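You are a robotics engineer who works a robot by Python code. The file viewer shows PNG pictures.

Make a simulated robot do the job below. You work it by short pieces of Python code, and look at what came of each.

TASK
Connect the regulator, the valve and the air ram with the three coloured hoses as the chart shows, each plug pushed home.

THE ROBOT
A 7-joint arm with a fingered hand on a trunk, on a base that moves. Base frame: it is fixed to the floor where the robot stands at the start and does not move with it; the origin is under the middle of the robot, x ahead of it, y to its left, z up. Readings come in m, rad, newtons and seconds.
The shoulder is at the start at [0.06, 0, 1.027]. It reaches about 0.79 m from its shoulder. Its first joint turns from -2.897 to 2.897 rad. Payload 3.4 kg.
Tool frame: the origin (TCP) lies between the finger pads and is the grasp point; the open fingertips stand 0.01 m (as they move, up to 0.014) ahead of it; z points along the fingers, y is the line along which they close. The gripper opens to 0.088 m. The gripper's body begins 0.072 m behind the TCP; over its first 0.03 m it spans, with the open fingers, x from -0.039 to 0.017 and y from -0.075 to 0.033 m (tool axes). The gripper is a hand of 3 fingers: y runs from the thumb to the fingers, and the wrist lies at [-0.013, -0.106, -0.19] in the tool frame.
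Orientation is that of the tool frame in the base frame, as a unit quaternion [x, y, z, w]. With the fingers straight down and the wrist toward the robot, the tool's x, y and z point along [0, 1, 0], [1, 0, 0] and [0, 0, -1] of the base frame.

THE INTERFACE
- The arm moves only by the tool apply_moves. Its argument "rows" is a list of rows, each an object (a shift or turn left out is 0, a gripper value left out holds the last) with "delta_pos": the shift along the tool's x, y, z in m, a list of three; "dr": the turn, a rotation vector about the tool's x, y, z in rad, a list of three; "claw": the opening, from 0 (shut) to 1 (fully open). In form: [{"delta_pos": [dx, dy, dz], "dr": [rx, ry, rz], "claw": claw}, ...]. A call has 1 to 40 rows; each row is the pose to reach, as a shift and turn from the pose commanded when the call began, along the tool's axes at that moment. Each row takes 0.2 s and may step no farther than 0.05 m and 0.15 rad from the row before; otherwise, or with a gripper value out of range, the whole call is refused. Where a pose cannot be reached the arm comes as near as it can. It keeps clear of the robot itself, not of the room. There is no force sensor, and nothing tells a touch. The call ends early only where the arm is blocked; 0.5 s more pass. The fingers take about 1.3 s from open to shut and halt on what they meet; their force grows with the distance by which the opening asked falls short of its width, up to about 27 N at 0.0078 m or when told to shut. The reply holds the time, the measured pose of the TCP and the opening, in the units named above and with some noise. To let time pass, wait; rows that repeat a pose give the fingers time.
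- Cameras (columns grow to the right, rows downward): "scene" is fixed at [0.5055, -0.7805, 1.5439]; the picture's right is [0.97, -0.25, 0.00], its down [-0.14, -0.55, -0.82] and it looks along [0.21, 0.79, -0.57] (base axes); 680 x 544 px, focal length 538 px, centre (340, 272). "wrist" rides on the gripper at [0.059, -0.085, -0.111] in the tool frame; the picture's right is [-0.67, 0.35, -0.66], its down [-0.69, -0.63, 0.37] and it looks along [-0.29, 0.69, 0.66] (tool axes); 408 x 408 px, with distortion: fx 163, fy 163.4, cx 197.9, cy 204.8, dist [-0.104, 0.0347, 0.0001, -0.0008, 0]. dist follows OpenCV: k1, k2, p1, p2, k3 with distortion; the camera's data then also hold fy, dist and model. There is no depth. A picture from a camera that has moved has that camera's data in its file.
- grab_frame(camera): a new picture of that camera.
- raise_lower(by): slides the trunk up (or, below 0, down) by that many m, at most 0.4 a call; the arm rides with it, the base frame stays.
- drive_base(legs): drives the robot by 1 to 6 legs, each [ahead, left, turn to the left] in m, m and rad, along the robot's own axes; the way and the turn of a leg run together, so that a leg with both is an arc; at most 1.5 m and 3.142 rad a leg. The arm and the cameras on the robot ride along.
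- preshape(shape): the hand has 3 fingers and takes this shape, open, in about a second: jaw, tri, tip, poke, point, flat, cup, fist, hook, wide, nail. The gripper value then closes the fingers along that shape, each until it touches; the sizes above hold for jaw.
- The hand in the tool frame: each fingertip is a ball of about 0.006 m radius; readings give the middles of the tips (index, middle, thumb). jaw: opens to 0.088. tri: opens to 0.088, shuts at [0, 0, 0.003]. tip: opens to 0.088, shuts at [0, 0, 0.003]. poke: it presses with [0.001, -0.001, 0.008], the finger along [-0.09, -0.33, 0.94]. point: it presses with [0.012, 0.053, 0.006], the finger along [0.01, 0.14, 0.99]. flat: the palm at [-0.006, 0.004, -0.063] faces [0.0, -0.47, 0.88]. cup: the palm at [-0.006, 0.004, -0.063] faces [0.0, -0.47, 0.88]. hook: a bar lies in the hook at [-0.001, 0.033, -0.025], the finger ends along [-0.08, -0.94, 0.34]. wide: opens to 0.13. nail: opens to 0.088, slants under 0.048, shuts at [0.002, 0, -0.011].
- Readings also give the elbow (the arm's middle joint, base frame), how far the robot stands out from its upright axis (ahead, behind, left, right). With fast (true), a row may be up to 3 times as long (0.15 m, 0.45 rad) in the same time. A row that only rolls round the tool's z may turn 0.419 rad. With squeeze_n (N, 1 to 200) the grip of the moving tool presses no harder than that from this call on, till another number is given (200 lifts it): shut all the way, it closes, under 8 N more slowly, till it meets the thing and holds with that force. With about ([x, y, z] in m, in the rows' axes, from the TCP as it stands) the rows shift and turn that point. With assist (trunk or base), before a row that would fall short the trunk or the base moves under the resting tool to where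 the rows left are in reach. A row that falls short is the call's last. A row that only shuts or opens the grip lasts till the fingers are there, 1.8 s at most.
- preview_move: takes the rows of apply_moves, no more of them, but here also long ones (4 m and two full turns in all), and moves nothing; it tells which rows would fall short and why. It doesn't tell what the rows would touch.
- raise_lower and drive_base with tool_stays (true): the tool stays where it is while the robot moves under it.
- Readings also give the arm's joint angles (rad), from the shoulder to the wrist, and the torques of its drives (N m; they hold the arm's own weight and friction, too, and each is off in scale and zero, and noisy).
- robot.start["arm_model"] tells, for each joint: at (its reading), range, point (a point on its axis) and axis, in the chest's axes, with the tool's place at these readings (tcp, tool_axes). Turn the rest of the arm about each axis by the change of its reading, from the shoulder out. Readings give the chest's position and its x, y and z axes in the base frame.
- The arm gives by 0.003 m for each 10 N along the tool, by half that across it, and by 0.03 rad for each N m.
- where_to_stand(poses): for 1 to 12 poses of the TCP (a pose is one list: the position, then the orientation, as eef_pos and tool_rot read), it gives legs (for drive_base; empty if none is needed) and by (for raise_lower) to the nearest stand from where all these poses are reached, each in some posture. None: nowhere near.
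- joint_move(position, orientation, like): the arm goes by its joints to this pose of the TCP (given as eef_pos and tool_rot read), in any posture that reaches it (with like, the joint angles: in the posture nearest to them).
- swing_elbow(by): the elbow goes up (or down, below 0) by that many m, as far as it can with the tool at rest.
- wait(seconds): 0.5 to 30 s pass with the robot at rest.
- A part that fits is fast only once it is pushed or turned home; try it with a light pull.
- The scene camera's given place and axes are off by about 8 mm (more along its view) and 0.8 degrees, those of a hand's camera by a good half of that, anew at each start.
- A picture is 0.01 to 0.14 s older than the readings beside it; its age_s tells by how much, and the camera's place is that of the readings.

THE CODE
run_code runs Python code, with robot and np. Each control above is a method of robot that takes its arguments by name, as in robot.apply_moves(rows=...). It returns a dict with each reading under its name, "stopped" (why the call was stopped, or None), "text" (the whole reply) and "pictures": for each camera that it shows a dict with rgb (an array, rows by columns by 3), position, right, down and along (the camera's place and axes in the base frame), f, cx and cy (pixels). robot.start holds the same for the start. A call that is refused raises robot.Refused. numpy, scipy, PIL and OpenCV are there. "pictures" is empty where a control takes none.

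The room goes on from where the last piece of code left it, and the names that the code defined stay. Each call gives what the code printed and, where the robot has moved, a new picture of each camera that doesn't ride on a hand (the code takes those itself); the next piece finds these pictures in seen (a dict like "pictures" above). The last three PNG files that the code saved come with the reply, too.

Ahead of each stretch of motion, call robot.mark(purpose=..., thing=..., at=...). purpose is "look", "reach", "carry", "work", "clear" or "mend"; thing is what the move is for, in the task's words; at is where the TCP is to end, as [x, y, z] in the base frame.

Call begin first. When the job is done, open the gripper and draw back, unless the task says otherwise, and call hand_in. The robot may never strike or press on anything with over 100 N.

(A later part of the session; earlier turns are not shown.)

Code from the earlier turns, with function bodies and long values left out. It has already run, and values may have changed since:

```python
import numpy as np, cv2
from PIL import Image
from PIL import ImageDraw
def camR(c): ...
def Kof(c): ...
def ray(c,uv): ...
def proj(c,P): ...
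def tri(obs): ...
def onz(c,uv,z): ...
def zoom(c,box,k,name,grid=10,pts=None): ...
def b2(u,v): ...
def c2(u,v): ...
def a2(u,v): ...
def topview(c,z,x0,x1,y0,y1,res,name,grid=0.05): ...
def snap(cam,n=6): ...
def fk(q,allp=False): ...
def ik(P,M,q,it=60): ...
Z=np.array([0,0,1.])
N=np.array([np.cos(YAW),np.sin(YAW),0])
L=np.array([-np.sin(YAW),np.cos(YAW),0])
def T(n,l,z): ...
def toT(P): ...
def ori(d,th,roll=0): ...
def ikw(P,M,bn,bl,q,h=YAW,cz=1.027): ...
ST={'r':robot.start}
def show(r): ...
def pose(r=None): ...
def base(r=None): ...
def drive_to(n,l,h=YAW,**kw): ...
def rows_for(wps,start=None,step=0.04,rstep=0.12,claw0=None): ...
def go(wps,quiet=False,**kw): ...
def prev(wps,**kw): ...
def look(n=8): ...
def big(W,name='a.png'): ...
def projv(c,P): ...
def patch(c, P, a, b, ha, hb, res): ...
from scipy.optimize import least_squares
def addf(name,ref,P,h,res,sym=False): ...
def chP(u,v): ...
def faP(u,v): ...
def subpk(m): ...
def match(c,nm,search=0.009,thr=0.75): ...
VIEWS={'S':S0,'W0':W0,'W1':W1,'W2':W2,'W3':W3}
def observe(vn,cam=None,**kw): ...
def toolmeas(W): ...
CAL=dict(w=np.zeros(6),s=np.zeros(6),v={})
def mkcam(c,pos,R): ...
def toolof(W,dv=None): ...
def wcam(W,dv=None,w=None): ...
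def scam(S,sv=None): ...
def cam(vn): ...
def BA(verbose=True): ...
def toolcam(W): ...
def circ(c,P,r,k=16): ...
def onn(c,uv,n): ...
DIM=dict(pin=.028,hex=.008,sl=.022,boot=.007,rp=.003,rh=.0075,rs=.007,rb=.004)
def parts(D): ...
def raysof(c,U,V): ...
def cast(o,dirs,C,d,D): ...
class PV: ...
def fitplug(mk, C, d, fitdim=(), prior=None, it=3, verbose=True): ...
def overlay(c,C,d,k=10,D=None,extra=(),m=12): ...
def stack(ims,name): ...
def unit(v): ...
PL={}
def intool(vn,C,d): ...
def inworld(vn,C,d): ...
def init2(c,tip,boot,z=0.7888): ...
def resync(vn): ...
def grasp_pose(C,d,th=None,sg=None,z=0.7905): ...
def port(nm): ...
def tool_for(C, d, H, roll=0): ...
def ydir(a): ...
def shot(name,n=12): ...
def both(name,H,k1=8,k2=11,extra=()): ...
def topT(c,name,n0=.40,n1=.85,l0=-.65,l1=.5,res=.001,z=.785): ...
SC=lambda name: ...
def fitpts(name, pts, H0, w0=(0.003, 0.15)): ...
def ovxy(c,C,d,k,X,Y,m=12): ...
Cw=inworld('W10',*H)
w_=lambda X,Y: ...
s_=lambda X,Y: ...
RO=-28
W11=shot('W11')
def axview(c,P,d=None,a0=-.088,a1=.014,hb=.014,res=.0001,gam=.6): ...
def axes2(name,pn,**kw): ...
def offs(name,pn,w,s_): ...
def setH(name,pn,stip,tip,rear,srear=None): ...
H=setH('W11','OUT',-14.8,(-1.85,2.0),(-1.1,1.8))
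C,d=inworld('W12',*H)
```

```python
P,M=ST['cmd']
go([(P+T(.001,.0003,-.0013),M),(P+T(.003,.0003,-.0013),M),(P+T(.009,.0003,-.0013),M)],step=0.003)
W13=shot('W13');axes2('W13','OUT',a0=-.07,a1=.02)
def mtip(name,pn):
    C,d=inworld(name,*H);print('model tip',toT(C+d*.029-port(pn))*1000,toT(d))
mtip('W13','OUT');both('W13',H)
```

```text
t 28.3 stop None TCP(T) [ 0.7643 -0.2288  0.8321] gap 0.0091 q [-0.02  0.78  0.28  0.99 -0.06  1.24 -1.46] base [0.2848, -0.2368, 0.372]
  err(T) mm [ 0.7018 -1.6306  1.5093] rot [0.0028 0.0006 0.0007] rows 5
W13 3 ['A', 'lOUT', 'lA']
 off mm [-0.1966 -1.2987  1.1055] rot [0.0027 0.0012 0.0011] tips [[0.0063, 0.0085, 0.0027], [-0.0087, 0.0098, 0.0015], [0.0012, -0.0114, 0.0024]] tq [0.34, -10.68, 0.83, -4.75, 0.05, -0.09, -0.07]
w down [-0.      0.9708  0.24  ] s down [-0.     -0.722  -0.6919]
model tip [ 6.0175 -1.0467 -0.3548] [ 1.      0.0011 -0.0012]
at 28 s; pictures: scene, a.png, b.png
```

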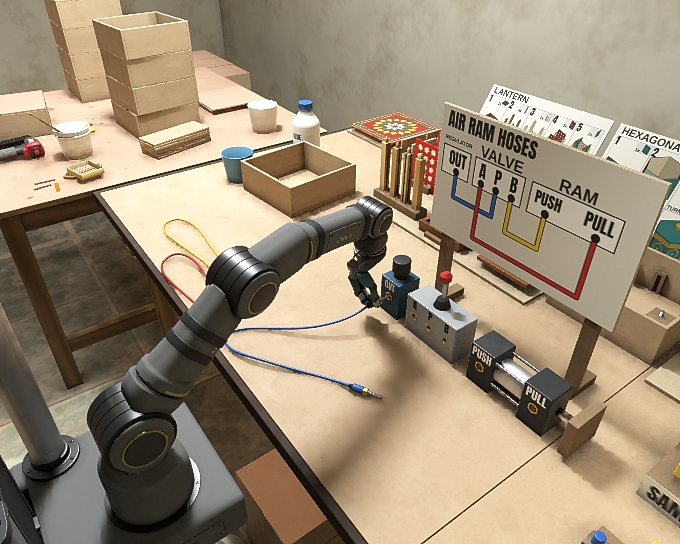

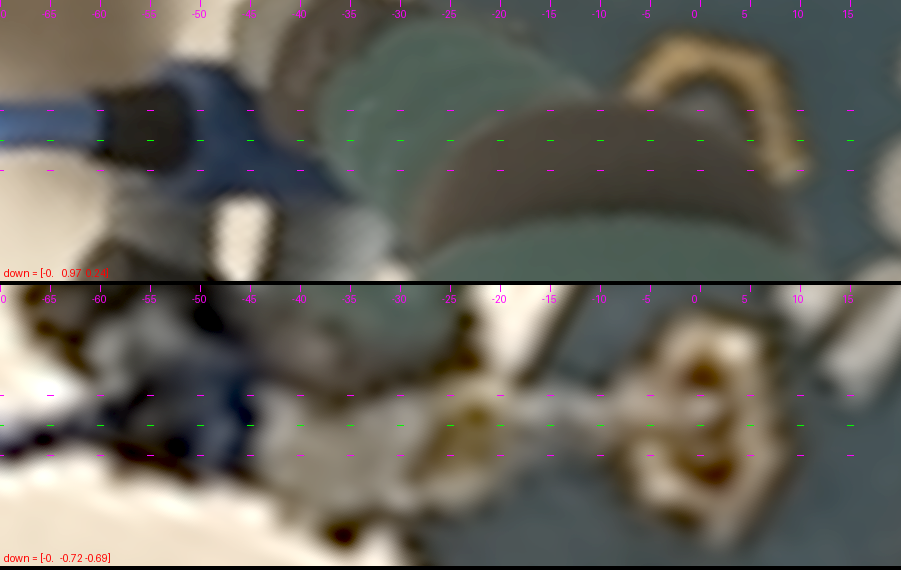

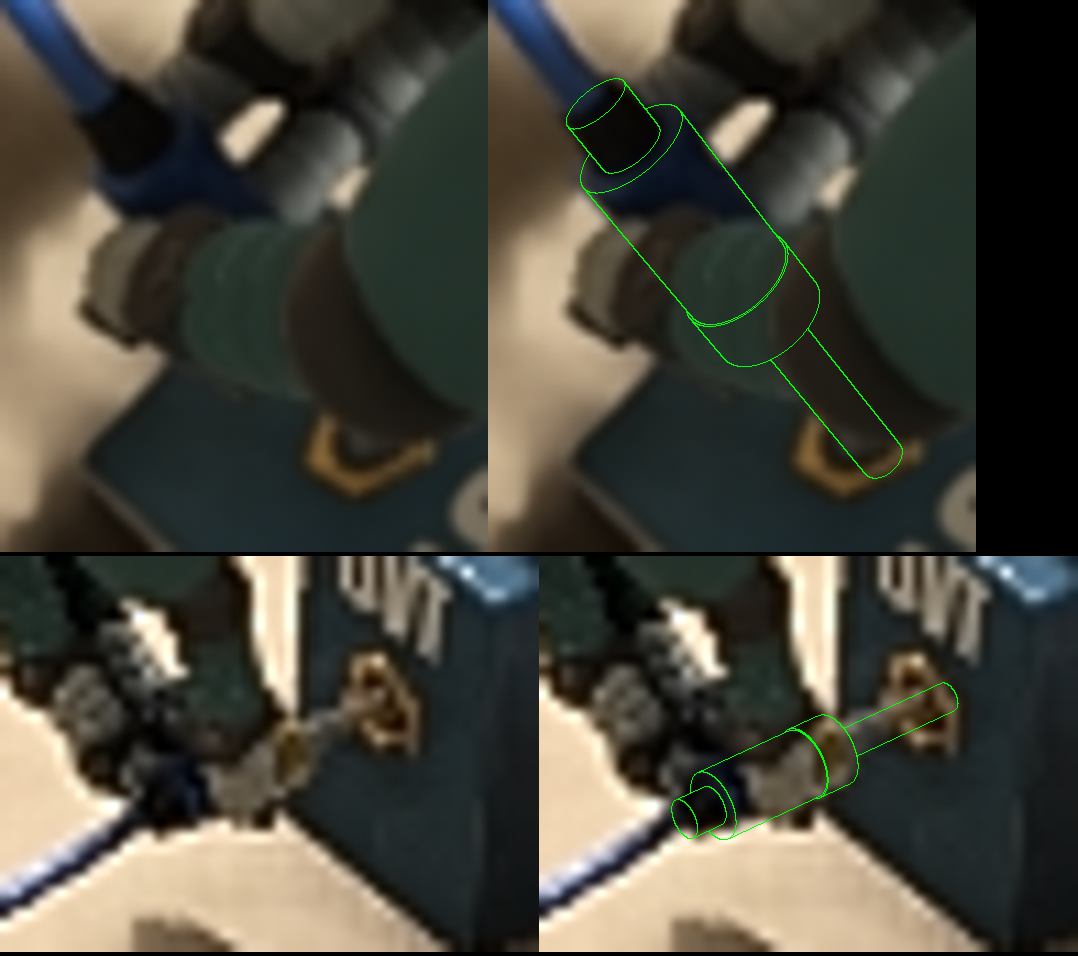

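```python
P,M=ST['cmd']
go([(P+T(.003,.0007,0),M),(P+T(.020,.0007,0),M)],step=0.003)
W14=shot('W14');axes2('W14','OUT',a0=-.06,a1=.02)
mtip('W14','OUT');both('W14',H);big(W14,'c.png')
```

```text
t 30.3 stop None TCP(T) [ 0.7793 -0.2275  0.8319] gap 0.0101 q [-0.04  0.89  0.27  0.79 -0.07  1.32 -1.47] base [0.2847, -0.2368, 0.372]
  err(T) mm [-4.3273 -1.0331  1.3093] rot [0.0017 0.0077 0.0029] rows 8
W14 2 ['A', 'lA']
 off mm [-4.5127 -0.4648  0.0832] rot [0.0016 0.0089 0.0036] tips [[0.0022, 0.0105, 0.0035], [-0.0087, 0.0098, 0.0015], [0.0045, -0.0111, 0.0022]] tq [0.59, -13.35, 0.57, -7.96, -0.52, -2.48, -0.4]
w down [-0.      0.9732  0.2298] s down [ 0.     -0.7221 -0.6918]
model tip [21.6323  0.6644 -1.7213] [ 1.      0.0036 -0.0089]
at 30 s; pictures: scene, a.png, b.png, c.png
```

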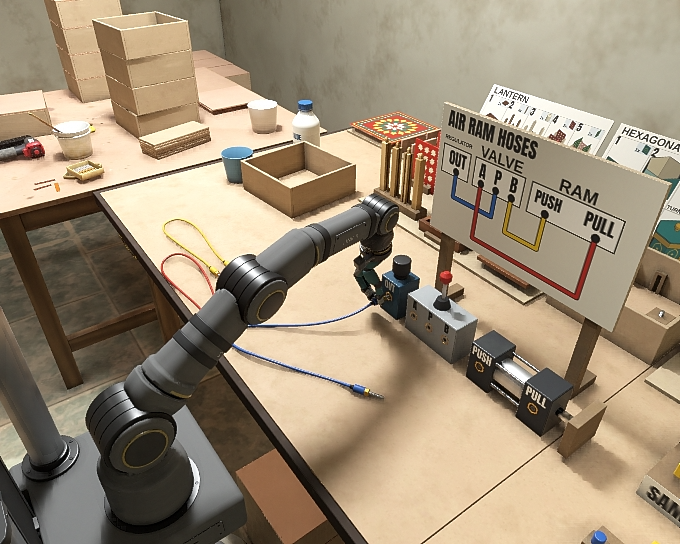

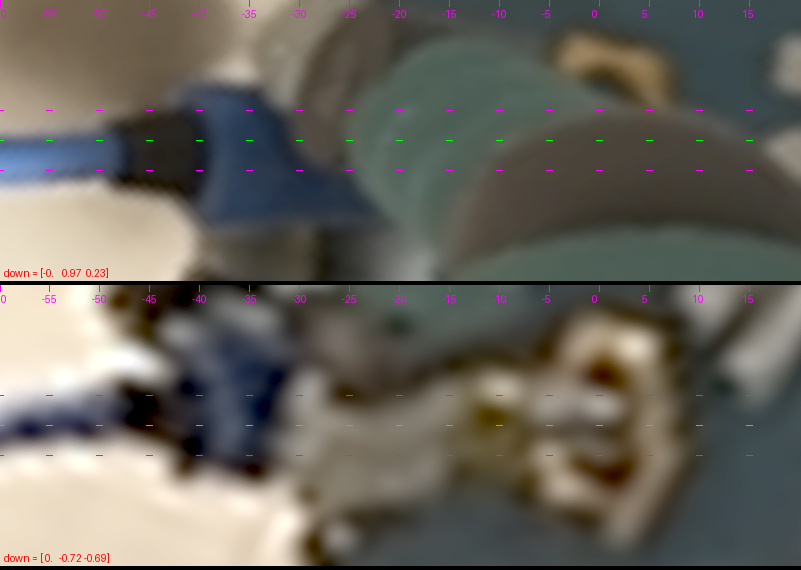

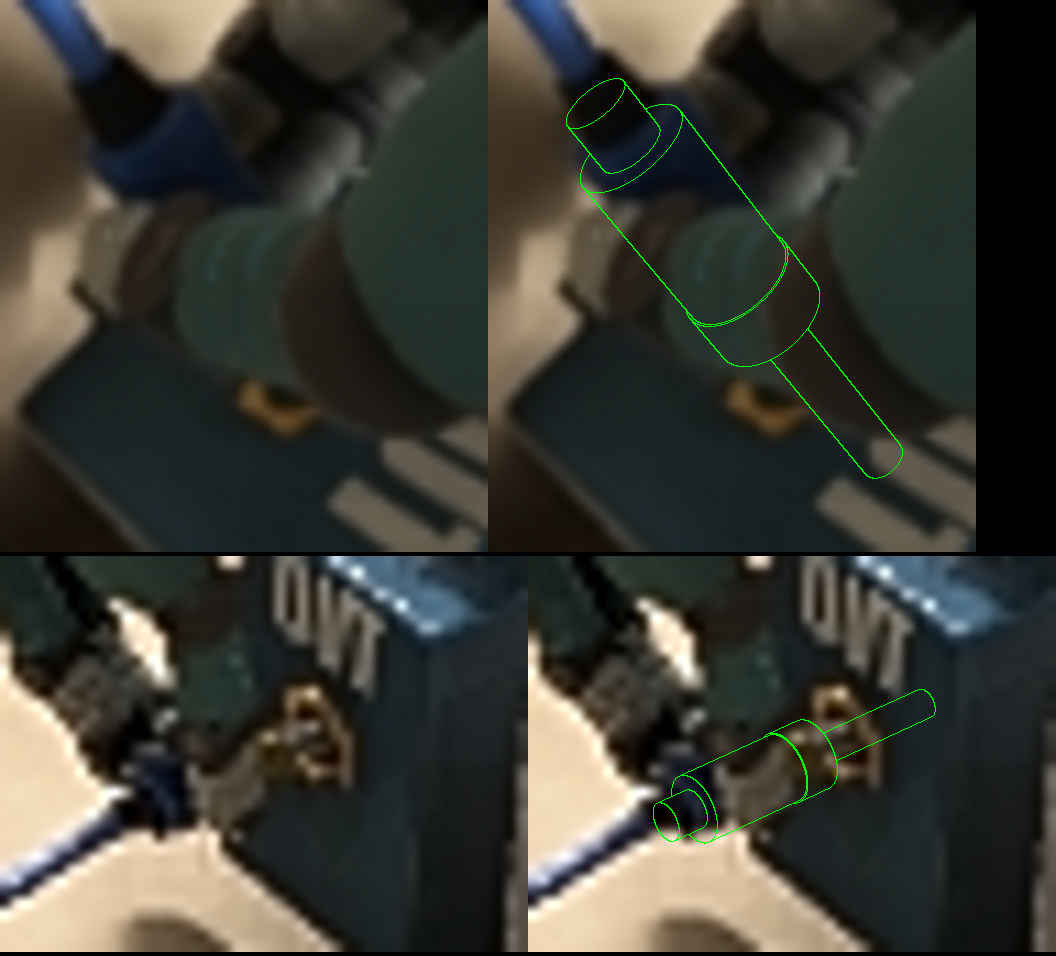

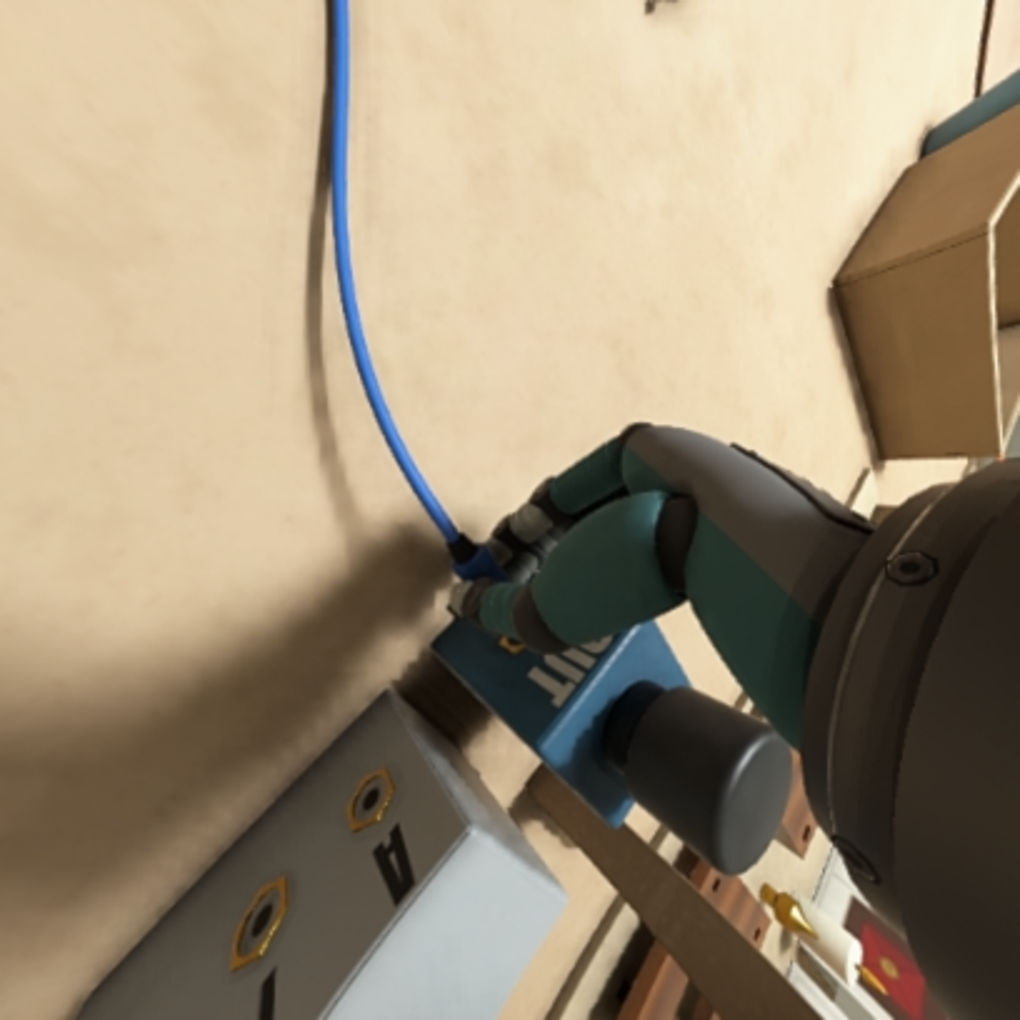

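```python
def force(r=None,ref=None):
    r=r or ST['r'];p_,m_,pts,axs=fk(np.array(r['joint angles']),True)
    J=np.cross(axs,p_-pts)@np.array(r['chest axes'])
    dt=np.array(r['joint torques'])-np.array(ref['joint torques']);w=np.array([1,.5,1,1,3,3,5.])
    return toT(np.linalg.lstsq(J*w[:,None],dt*w,rcond=None)[0])
print(force(ref=W13['r']))
P,M=ST['cmd']
go([(P+T(0,-.0007,-.0003),M,0.0),(P+T(.008,-.0007,-.0003),M,0.0)],step=0.002,squeeze_n=27)
W15=shot('W15');axes2('W15','OUT',a0=-.06,a1=.02);print(force(ref=W13['r']))
mtip('W15','OUT');both('W15',H)
```

```text
[10.9894  0.6054  2.8596]
t 31.8 stop None TCP(T) [ 0.7871 -0.2288  0.8305] gap 0.0087 q [-0.06  0.96  0.26  0.69 -0.08  1.37 -1.47] base [0.2848, -0.2368, 0.372]
  err(T) mm [-4.4743 -1.6483  0.2093] rot [0.0023 0.0115 0.002 ] rows 5
W15 1 ['lA']
 off mm [-4.4004 -0.7441  0.4337] rot [0.0026 0.0112 0.0025] tips [[0.0045, 0.0093, 0.0043], [-0.0082, 0.011, 0.0024], [0.0042, -0.0107, 0.0022]] tq [1.03, -13.98, 0.22, -8.65, -0.81, -2.91, -0.44]
w down [-0.      0.9718  0.2359] s down [-0.     -0.7221 -0.6918]
[13.0905 -0.1739  3.9055]
model tip [29.6547 -0.2698 -1.7644] [ 0.9999  0.0025 -0.0112]
at 32 s; pictures: scene, a.png, b.png
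```

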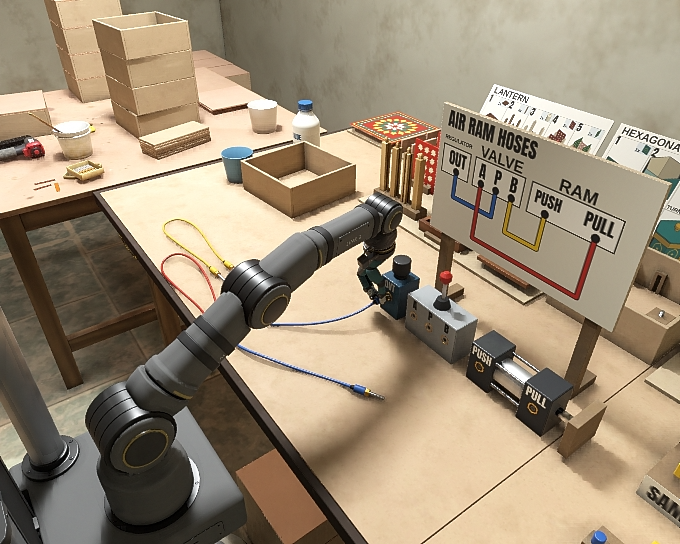

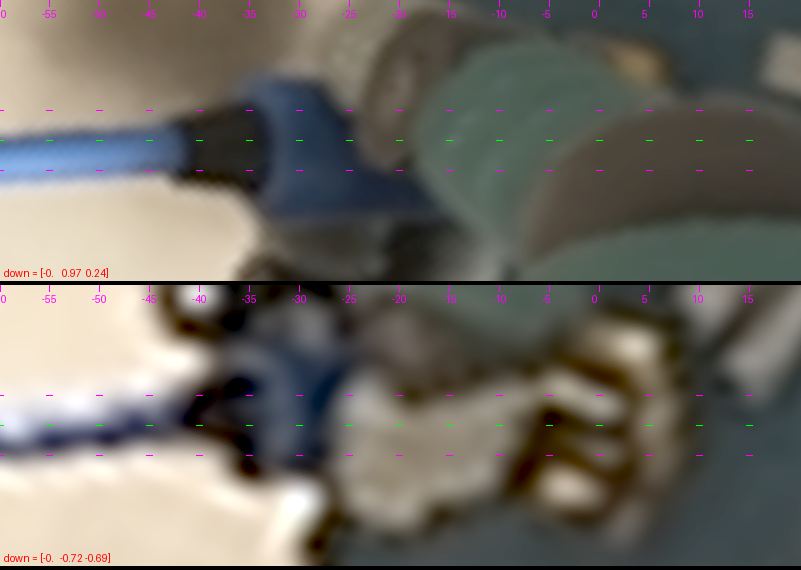

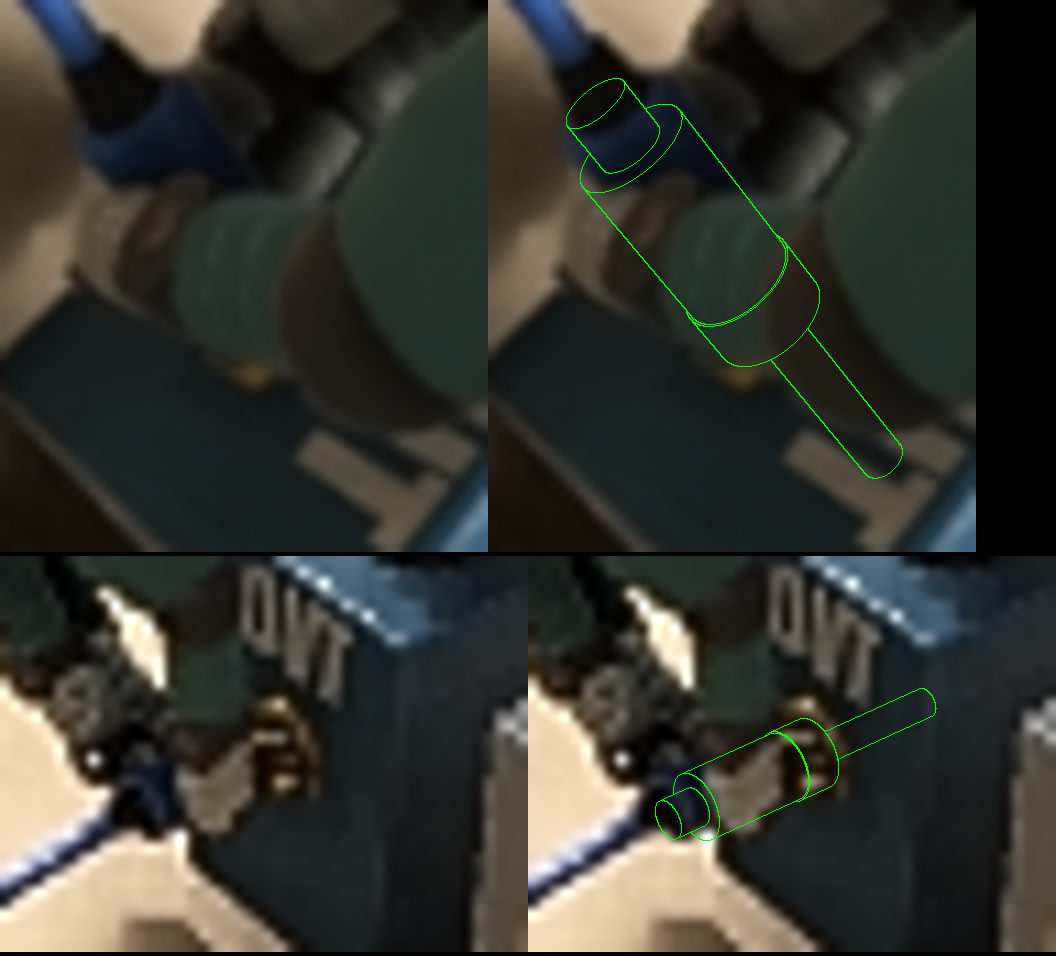

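```python
P,M=ST['cmd']
go([(P+T(.005,0,-.0003),M,0.0)],step=0.002)
W16=shot('W16');axes2('W16','OUT',a0=-.06,a1=.02);print(force(ref=W13['r']))
mtip('W16','OUT');zoom(SC('W16'),(345,245,425,325),10,'b.png');big(W16,'c.png')
```

```text
t 32.8 stop None TCP(T) [ 0.7921 -0.2267  0.8312] gap 0.0087 q [-0.07  1.    0.26  0.6  -0.08  1.4  -1.48] base [0.2848, -0.2368, 0.372]
  err(T) mm [-4.4678  0.4929  1.2093] rot [0.0035 0.0079 0.005 ] rows 3
W16 1 ['lA']
 off mm [-4.9367 -0.1705  0.9052] rot [0.003  0.0097 0.0043] tips [[0.0045, 0.0093, 0.0043], [-0.0076, 0.0098, 0.0026], [0.0042, -0.0107, 0.0022]] tq [0.78, -13.16, 0.19, -7.57, -0.7, -2.85, -0.38]
w down [-0.      0.9722  0.2341] s down [-0.     -0.722  -0.6919]
[12.7463  0.2031  1.7289]
model tip [34.1481  0.249  -1.5338] [ 0.9999  0.0043 -0.0097]
at 33 s; pictures: scene, a.png, b.png, c.png
```

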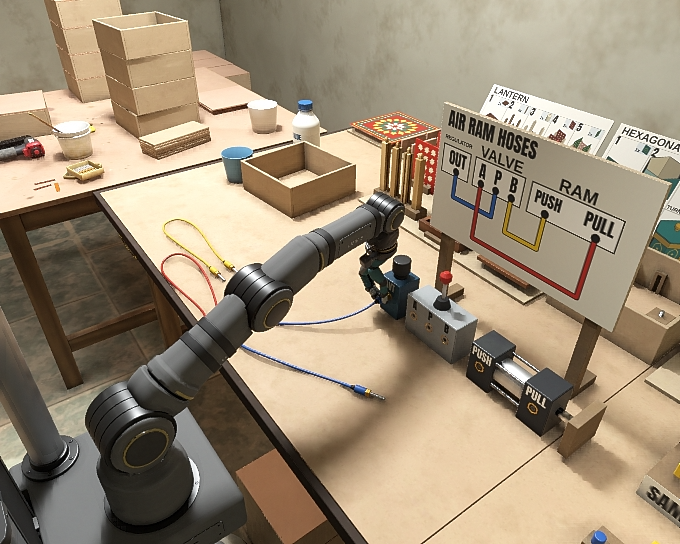

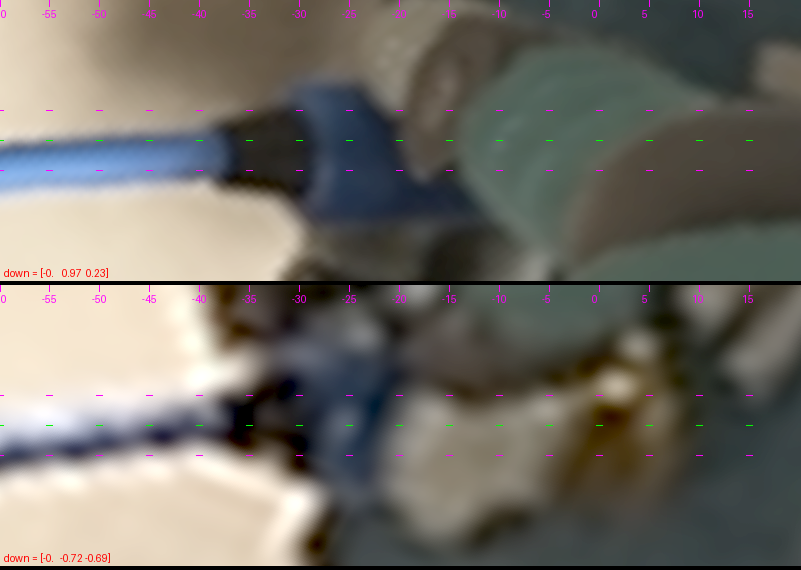

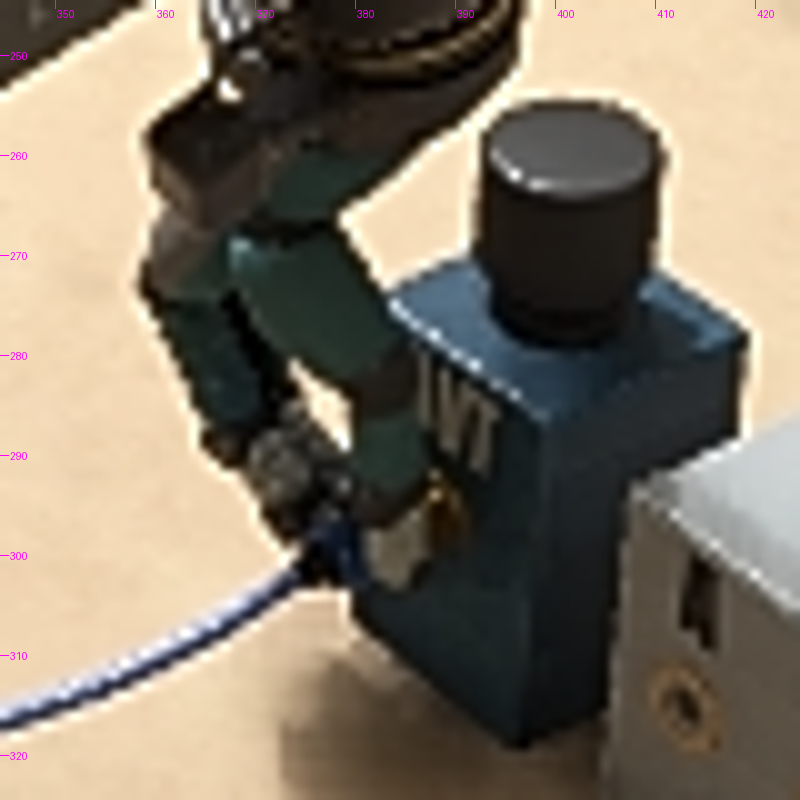

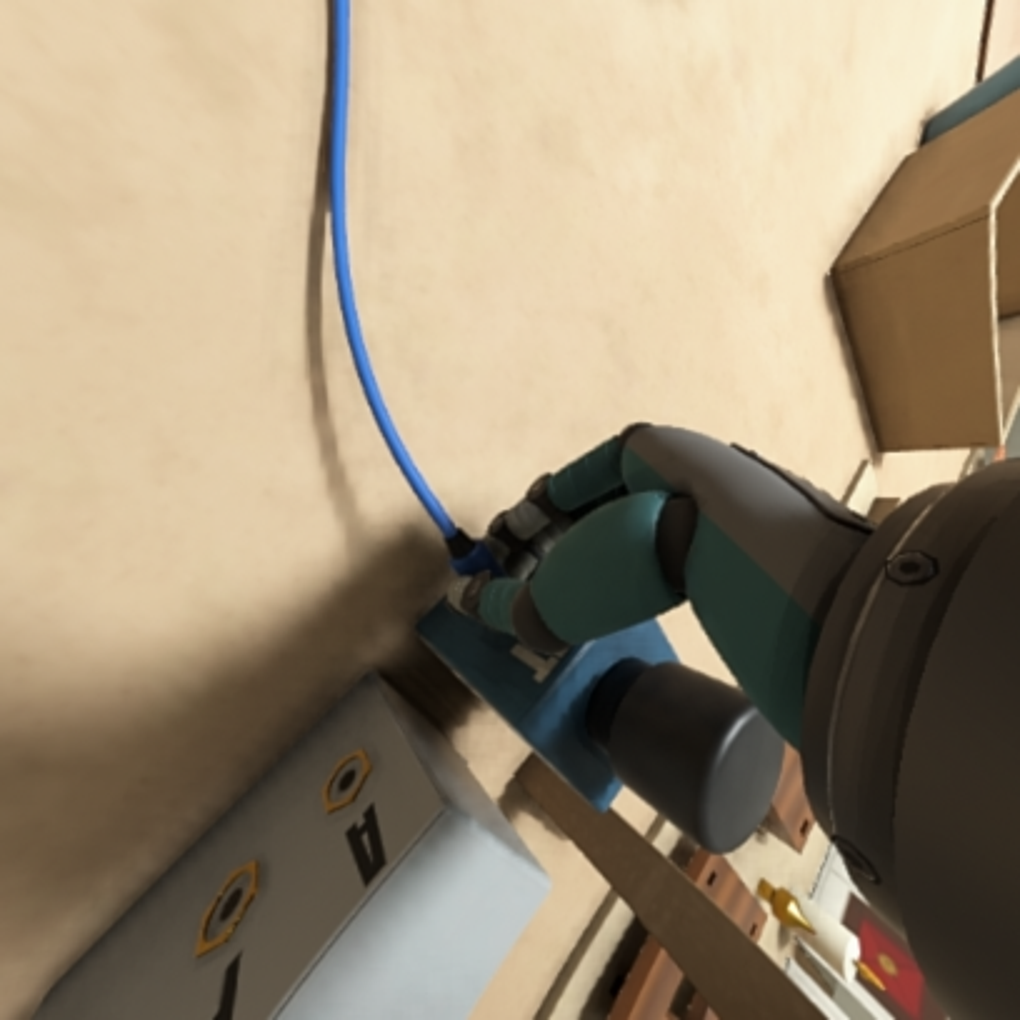

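```python
P,M=ST['cmd']
go([(P+T(.0035,-.0003,-.0003),M,0.0)],step=0.002)
W17=shot('W17');axes2('W17','OUT',a0=-.06,a1=.02);print(force(ref=W13['r']))
mtip('W17','OUT');zoom(SC('W17'),(345,245,425,325),10,'b.png')
```

```text
t 33.6 stop None TCP(T) [ 0.7953 -0.2276  0.8313] gap 0.0087 q [-0.08  1.04  0.26  0.53 -0.08  1.44 -1.48] base [0.2847, -0.2368, 0.372]
  err(T) mm [-4.781  -0.1152  1.6093] rot [0.0022 0.012  0.0039] rows 2
W17 1 ['lA']
 off mm [-6.1325  0.064   1.1851] rot [0.0021 0.0126 0.0049] tips [[0.0045, 0.0093, 0.0043], [-0.0076, 0.0098, 0.0026], [0.0054, -0.0101, 0.0019]] tq [1.55, -14.12, 0.08, -8.82, -0.86, -4.09, -0.59]
w down [-0.      0.9724  0.2333] s down [-0.     -0.722  -0.6919]
[18.566   0.2892  2.6949]
model tip [36.3763  0.2518 -1.6887] [ 0.9999  0.0049 -0.0126]
at 34 s; pictures: scene, a.png, b.png
```

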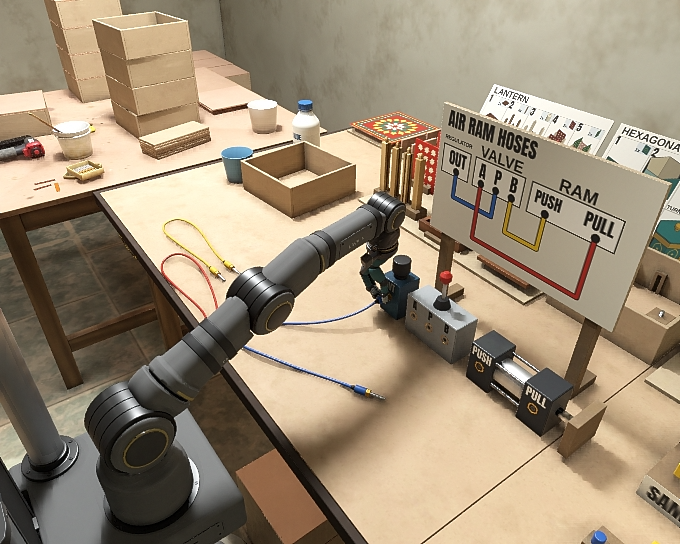

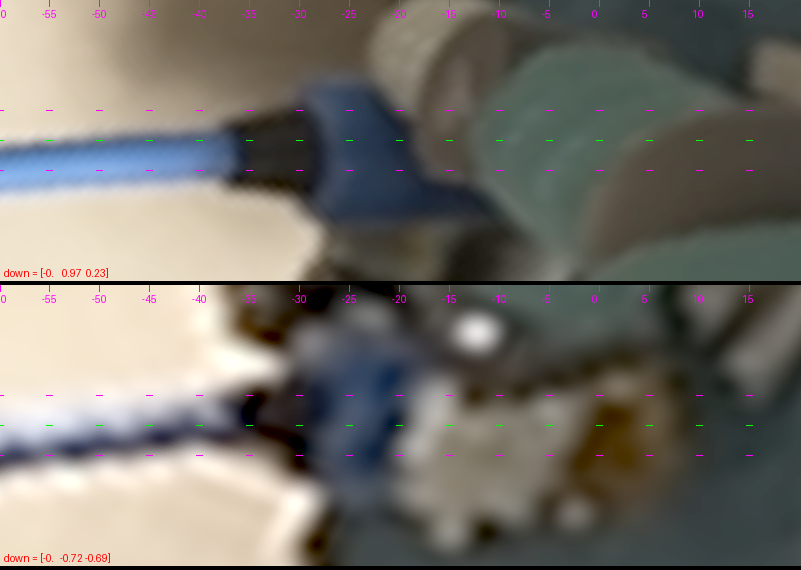

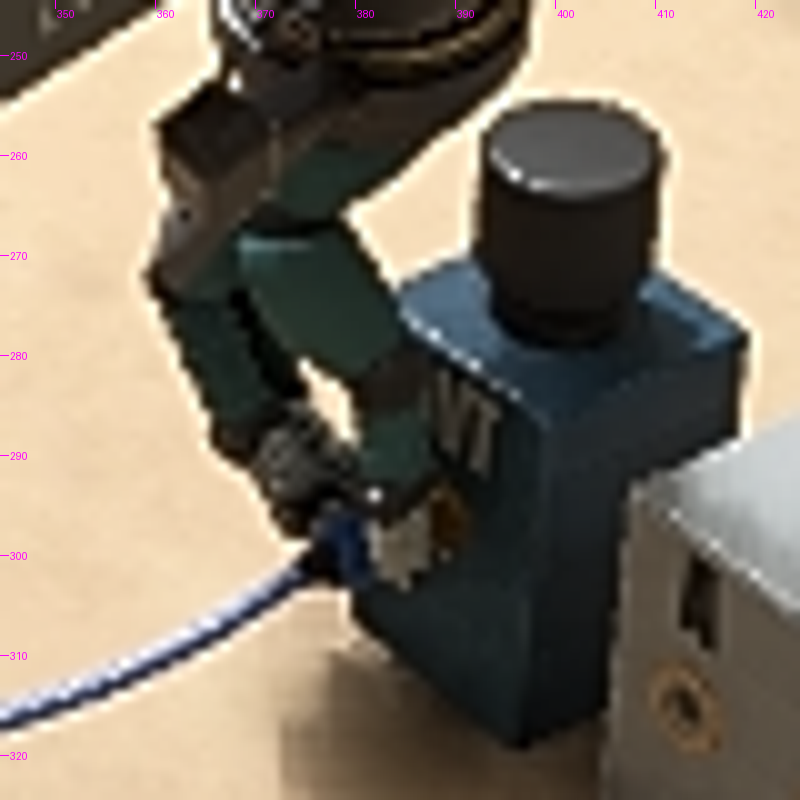

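```python
P,M=ST['cmd']
go([(P+T(-.0115,0,0),M,0.0)],step=0.004)
W18=shot('W18');axes2('W18','OUT',a0=-.06,a1=.02);print(force(ref=W13['r']))
mtip('W18','OUT')
```

```text
t 34.7 stop None TCP(T) [ 0.7912 -0.2284  0.8312] gap 0.008 q [-0.05  0.95  0.26  0.7  -0.08  1.35 -1.47] base [0.2851, -0.2367, 0.372]
  err(T) mm [ 2.6256 -1.001   1.5093] rot [ 0.0025 -0.0008  0.003 ] rows 3
W18 1 ['lA']
 off mm [ 2.1001 -0.6204  1.0491] rot [ 0.0025 -0.0003  0.0019] tips [[0.0045, 0.0093, 0.0043], [-0.0078, 0.0109, 0.0033], [0.0029, -0.0101, 0.0016]] tq [0.4, -12.36, 0.75, -3.8, 0.03, 0.63, 0.16]
w down [0.    0.971 0.239] s down [ 0.     -0.722  -0.6919]
[-3.7904 -0.787   1.2026]
model tip [33.0928 -0.5917 -1.1991] [1.     0.0019 0.0003]
at 35 s; pictures: scene, a.png
```

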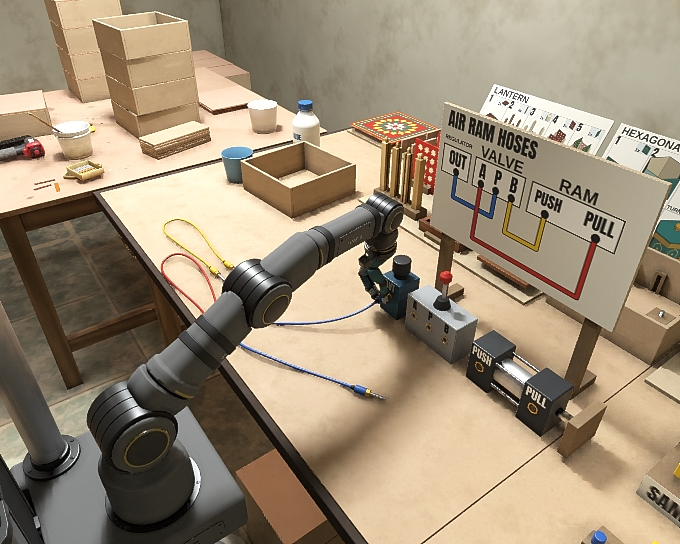

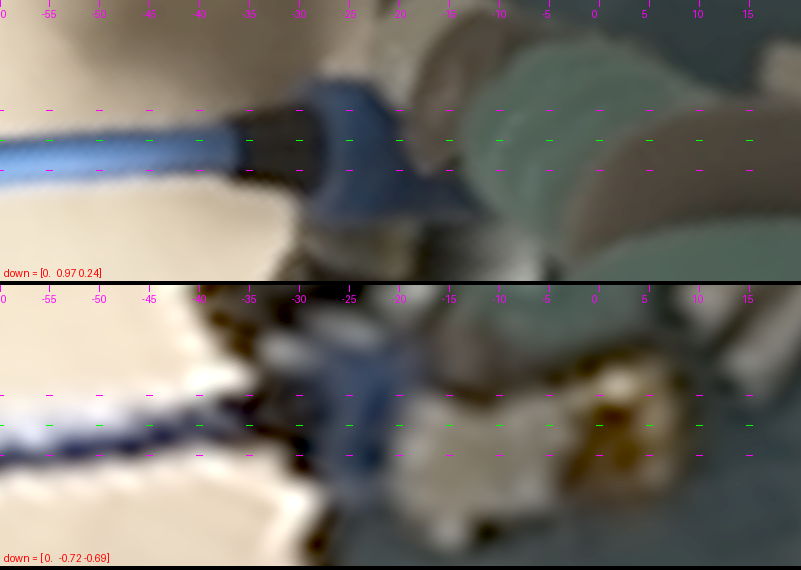

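```python
c=SC('W18')
ZP=port('OUT')[2]-0.0405
print(ZP)
topT(c,'a.png')
C,d=init2(c,(385,400),(351,385.5),ZP)
C,d,D=fitplug(lambda C,d:[PV(c,C,d,sig=.4,w=.4,ss=3)],C,d,it=2,prior=lambda C,d:np.array([(C[2]-ZP)/2e-5,d[2]/5e-4]))
print(toT(C),toT(d));stack([overlay(c,C,d,10)],'b.png');PL['near']=(C,d)
```

```text
0.7897493272292261
rms [np.float64(19.2)] sd mm [0.079  0.095  0.0199 0.1146 0.021 ] {}
[ 0.6257 -0.3949  0.7898] [ 0.4619 -0.8869  0.    ]
at 35 s; pictures: a.png, b.png
```

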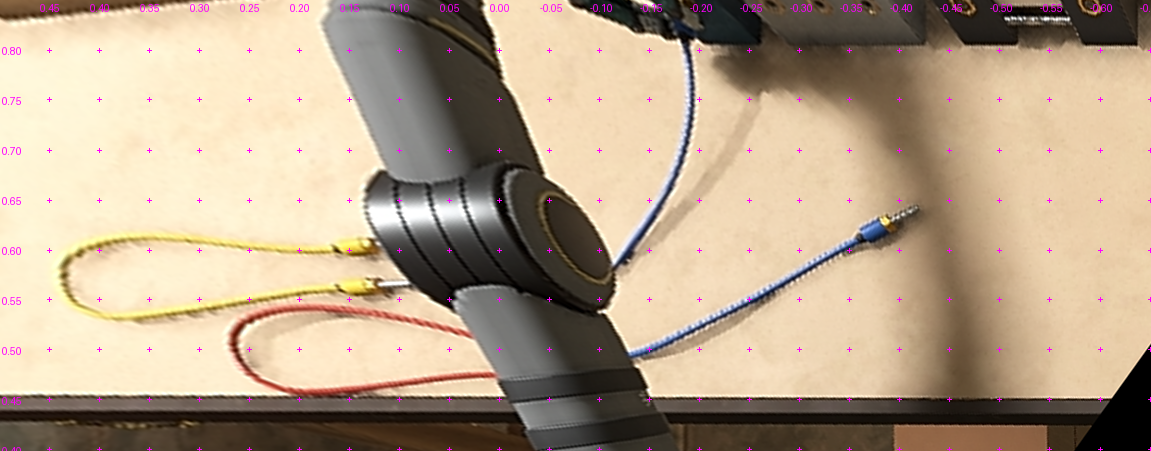

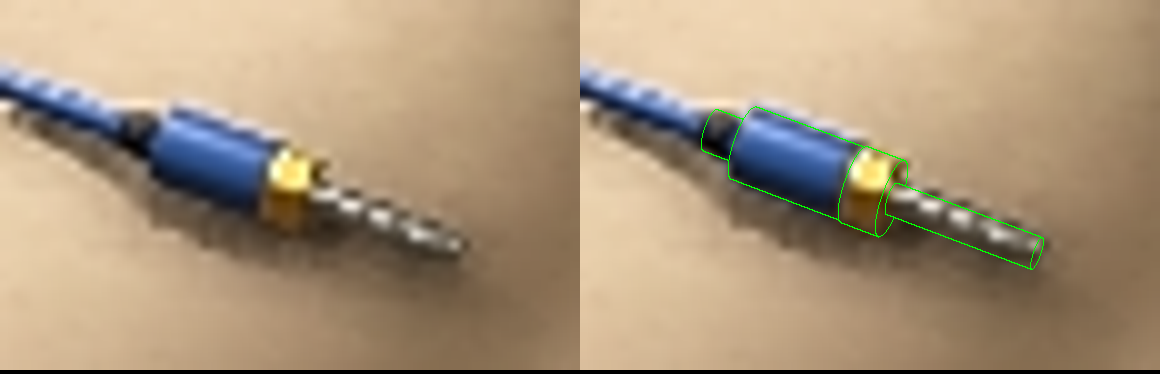

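```python
def release(claw=0.3):
    P,M=ST['cmd'];P=P+N*0.002
    return [(P,M,claw),(P-M[:,2]*0.012-N*.003,M,claw),(P-M[:,2]*0.035-N*0.02,M,claw)]
G=grasp_pose(*PL['near'])
rel=release()
robot.mark(purpose='clear',thing='blue hose plug in regulator OUT',at=list(rel[-1][0]))
go(rel)
robot.mark(purpose='reach',thing='second blue hose plug',at=list(G[0]))
go([(G[0]+Z*0.05,G[1],0.3)])
W19=shot('W19');big(W19)
stack([overlay(cam('W19'),*PL['near'],8),overlay(SC('W19'),*PL['near'],10)],'b.png')
a,_=axview(cam('W19'),port('OUT'),a0=-.06,a1=.02);b,_=axview(SC('W19'),port('OUT'),a0=-.06,a1=.02);stack([a,b],'c.png')
```

```text
t 35.9 stop None TCP(T) [ 0.767  -0.211   0.8609] gap 0.0243 q [-0.06  0.8   0.28  0.86 -0.07  1.34 -1.42] base [0.2848, -0.2368, 0.372]
  err(T) mm [2.4448 0.3956 0.7246] rot [ 0.0025 -0.0008  0.003 ] rows 3
t 38.8 stop None TCP(T) [ 0.6167 -0.3794  0.8405] gap 0.0251 q [ 0.48 -0.06  0.13  2.2   0.76  0.6  -1.41] base [0.2848, -0.2368, 0.372]
  err(T) mm [-0.1249 -2.2498  0.    ] rot [ 0.0038 -0.0004  0.0016] rows 11
W19 8 ['bl', 'rl', 'A', 'lOUT', 'lA', 'PUSH', 'PULL', 'lPULL']
 off mm [ 0.1872 -1.6276  0.4589] rot [ 0.0045 -0.0002  0.0027] tips [[0.005, 0.0195, 0.0033], [-0.0082, 0.0188, 0.0033], [-0.0005, -0.0201, 0.0043]] tq [0.3, -5.28, -0.07, -4.26, 0.23, -0.18, 0.05]
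at 39 s; pictures: scene, a.png, b.png, c.png
```

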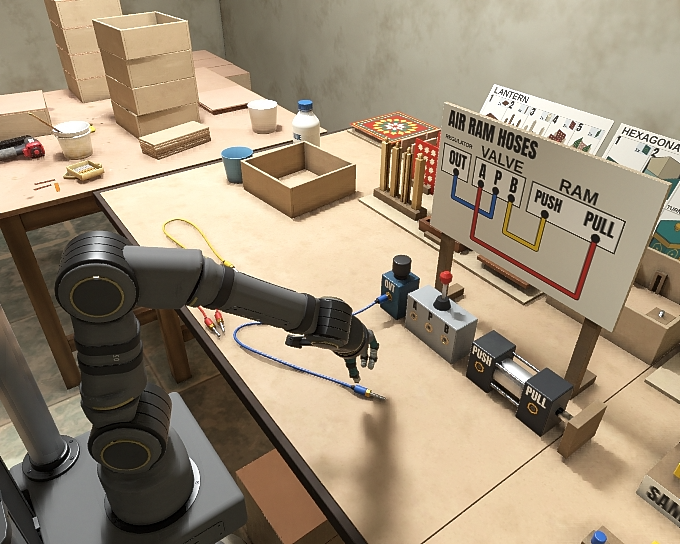

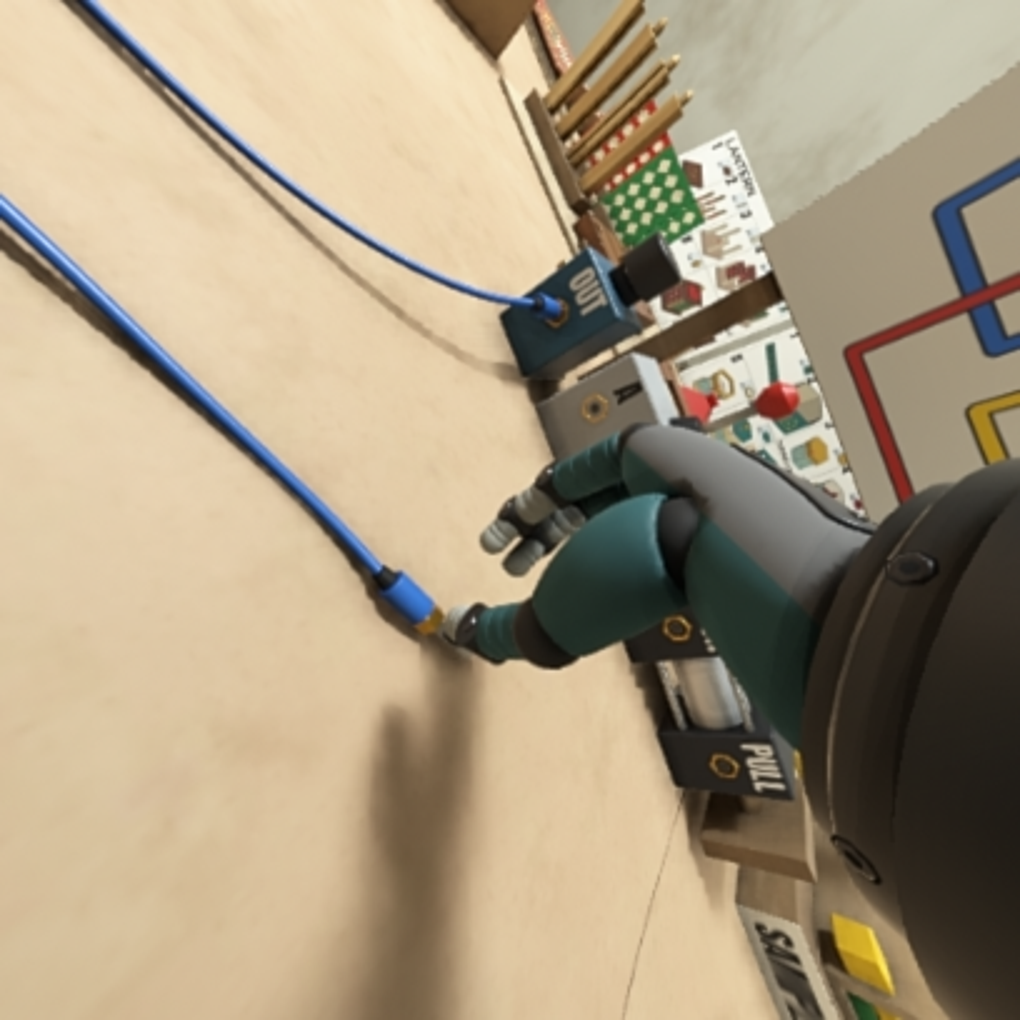

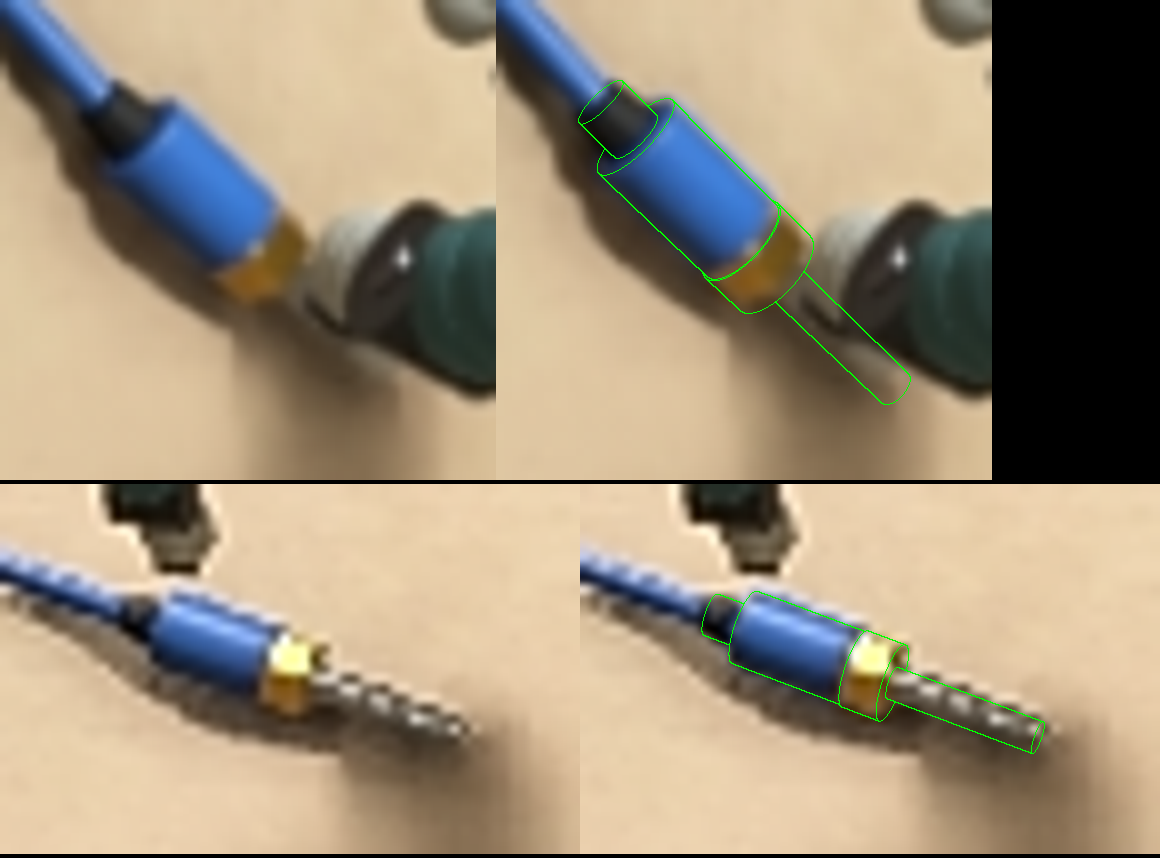

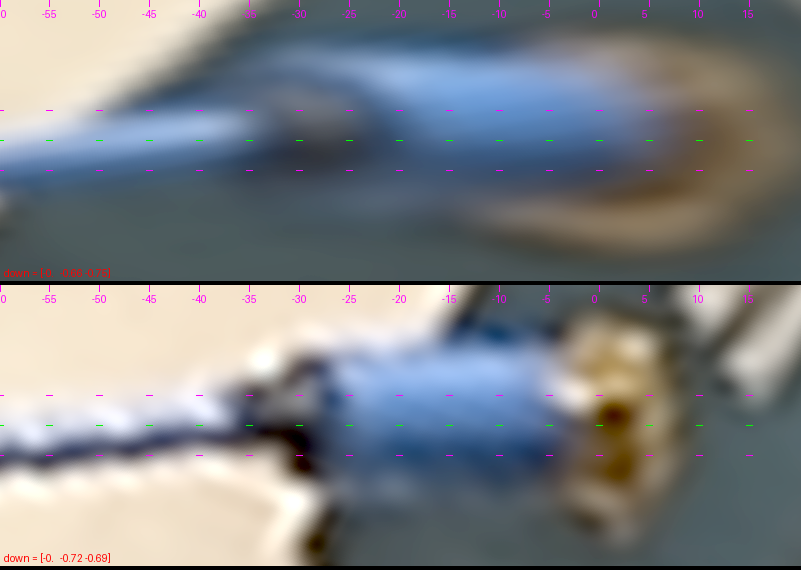

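```python
resync('W19')
C,d=PL['near'];C=C-d*0.0006;PL['near']=(C,d)
G=grasp_pose(C,d,z=0.7902)
go([(G[0]+Z*0.02,G[1],0.3),(G[0]+Z*0.007,G[1],0.3),(G[0],G[1],0.3),(G[0],G[1],0.3),(G[0],G[1],0.0)],squeeze_n=16)
W20=shot('W20')
H2=intool('W20',C,d);print(H2);both('W20',H2)
```

```text
t 41.2 stop None TCP(T) [ 0.6169 -0.3773  0.7909] gap 0.0101 q [ 0.47  0.04  0.13  2.27  0.96  0.47 -1.65] base [0.2848, -0.2368, 0.372]
  err(T) mm [ 0.4418 -0.6428  0.7   ] rot [ 0.0038 -0.0004  0.0016] rows 5
W20 5 ['rl', 'A', 'lOUT', 'lA', 'lP']
 off mm [ 0.218  -0.7012  0.7185] rot [0.0032 0.0005 0.0027] tips [[0.0043, 0.011, 0.0027], [-0.0089, 0.0108, 0.0045], [0.0003, -0.0117, 0.0026]] tq [0.04, -5.18, 0.15, -4.17, 0.31, -0.03, 0.02]
(array([-0.0189, -0.0002,  0.0034]), array([-0.9929, -0.0027,  0.1187]))
at 41 s; pictures: scene, b.png
```

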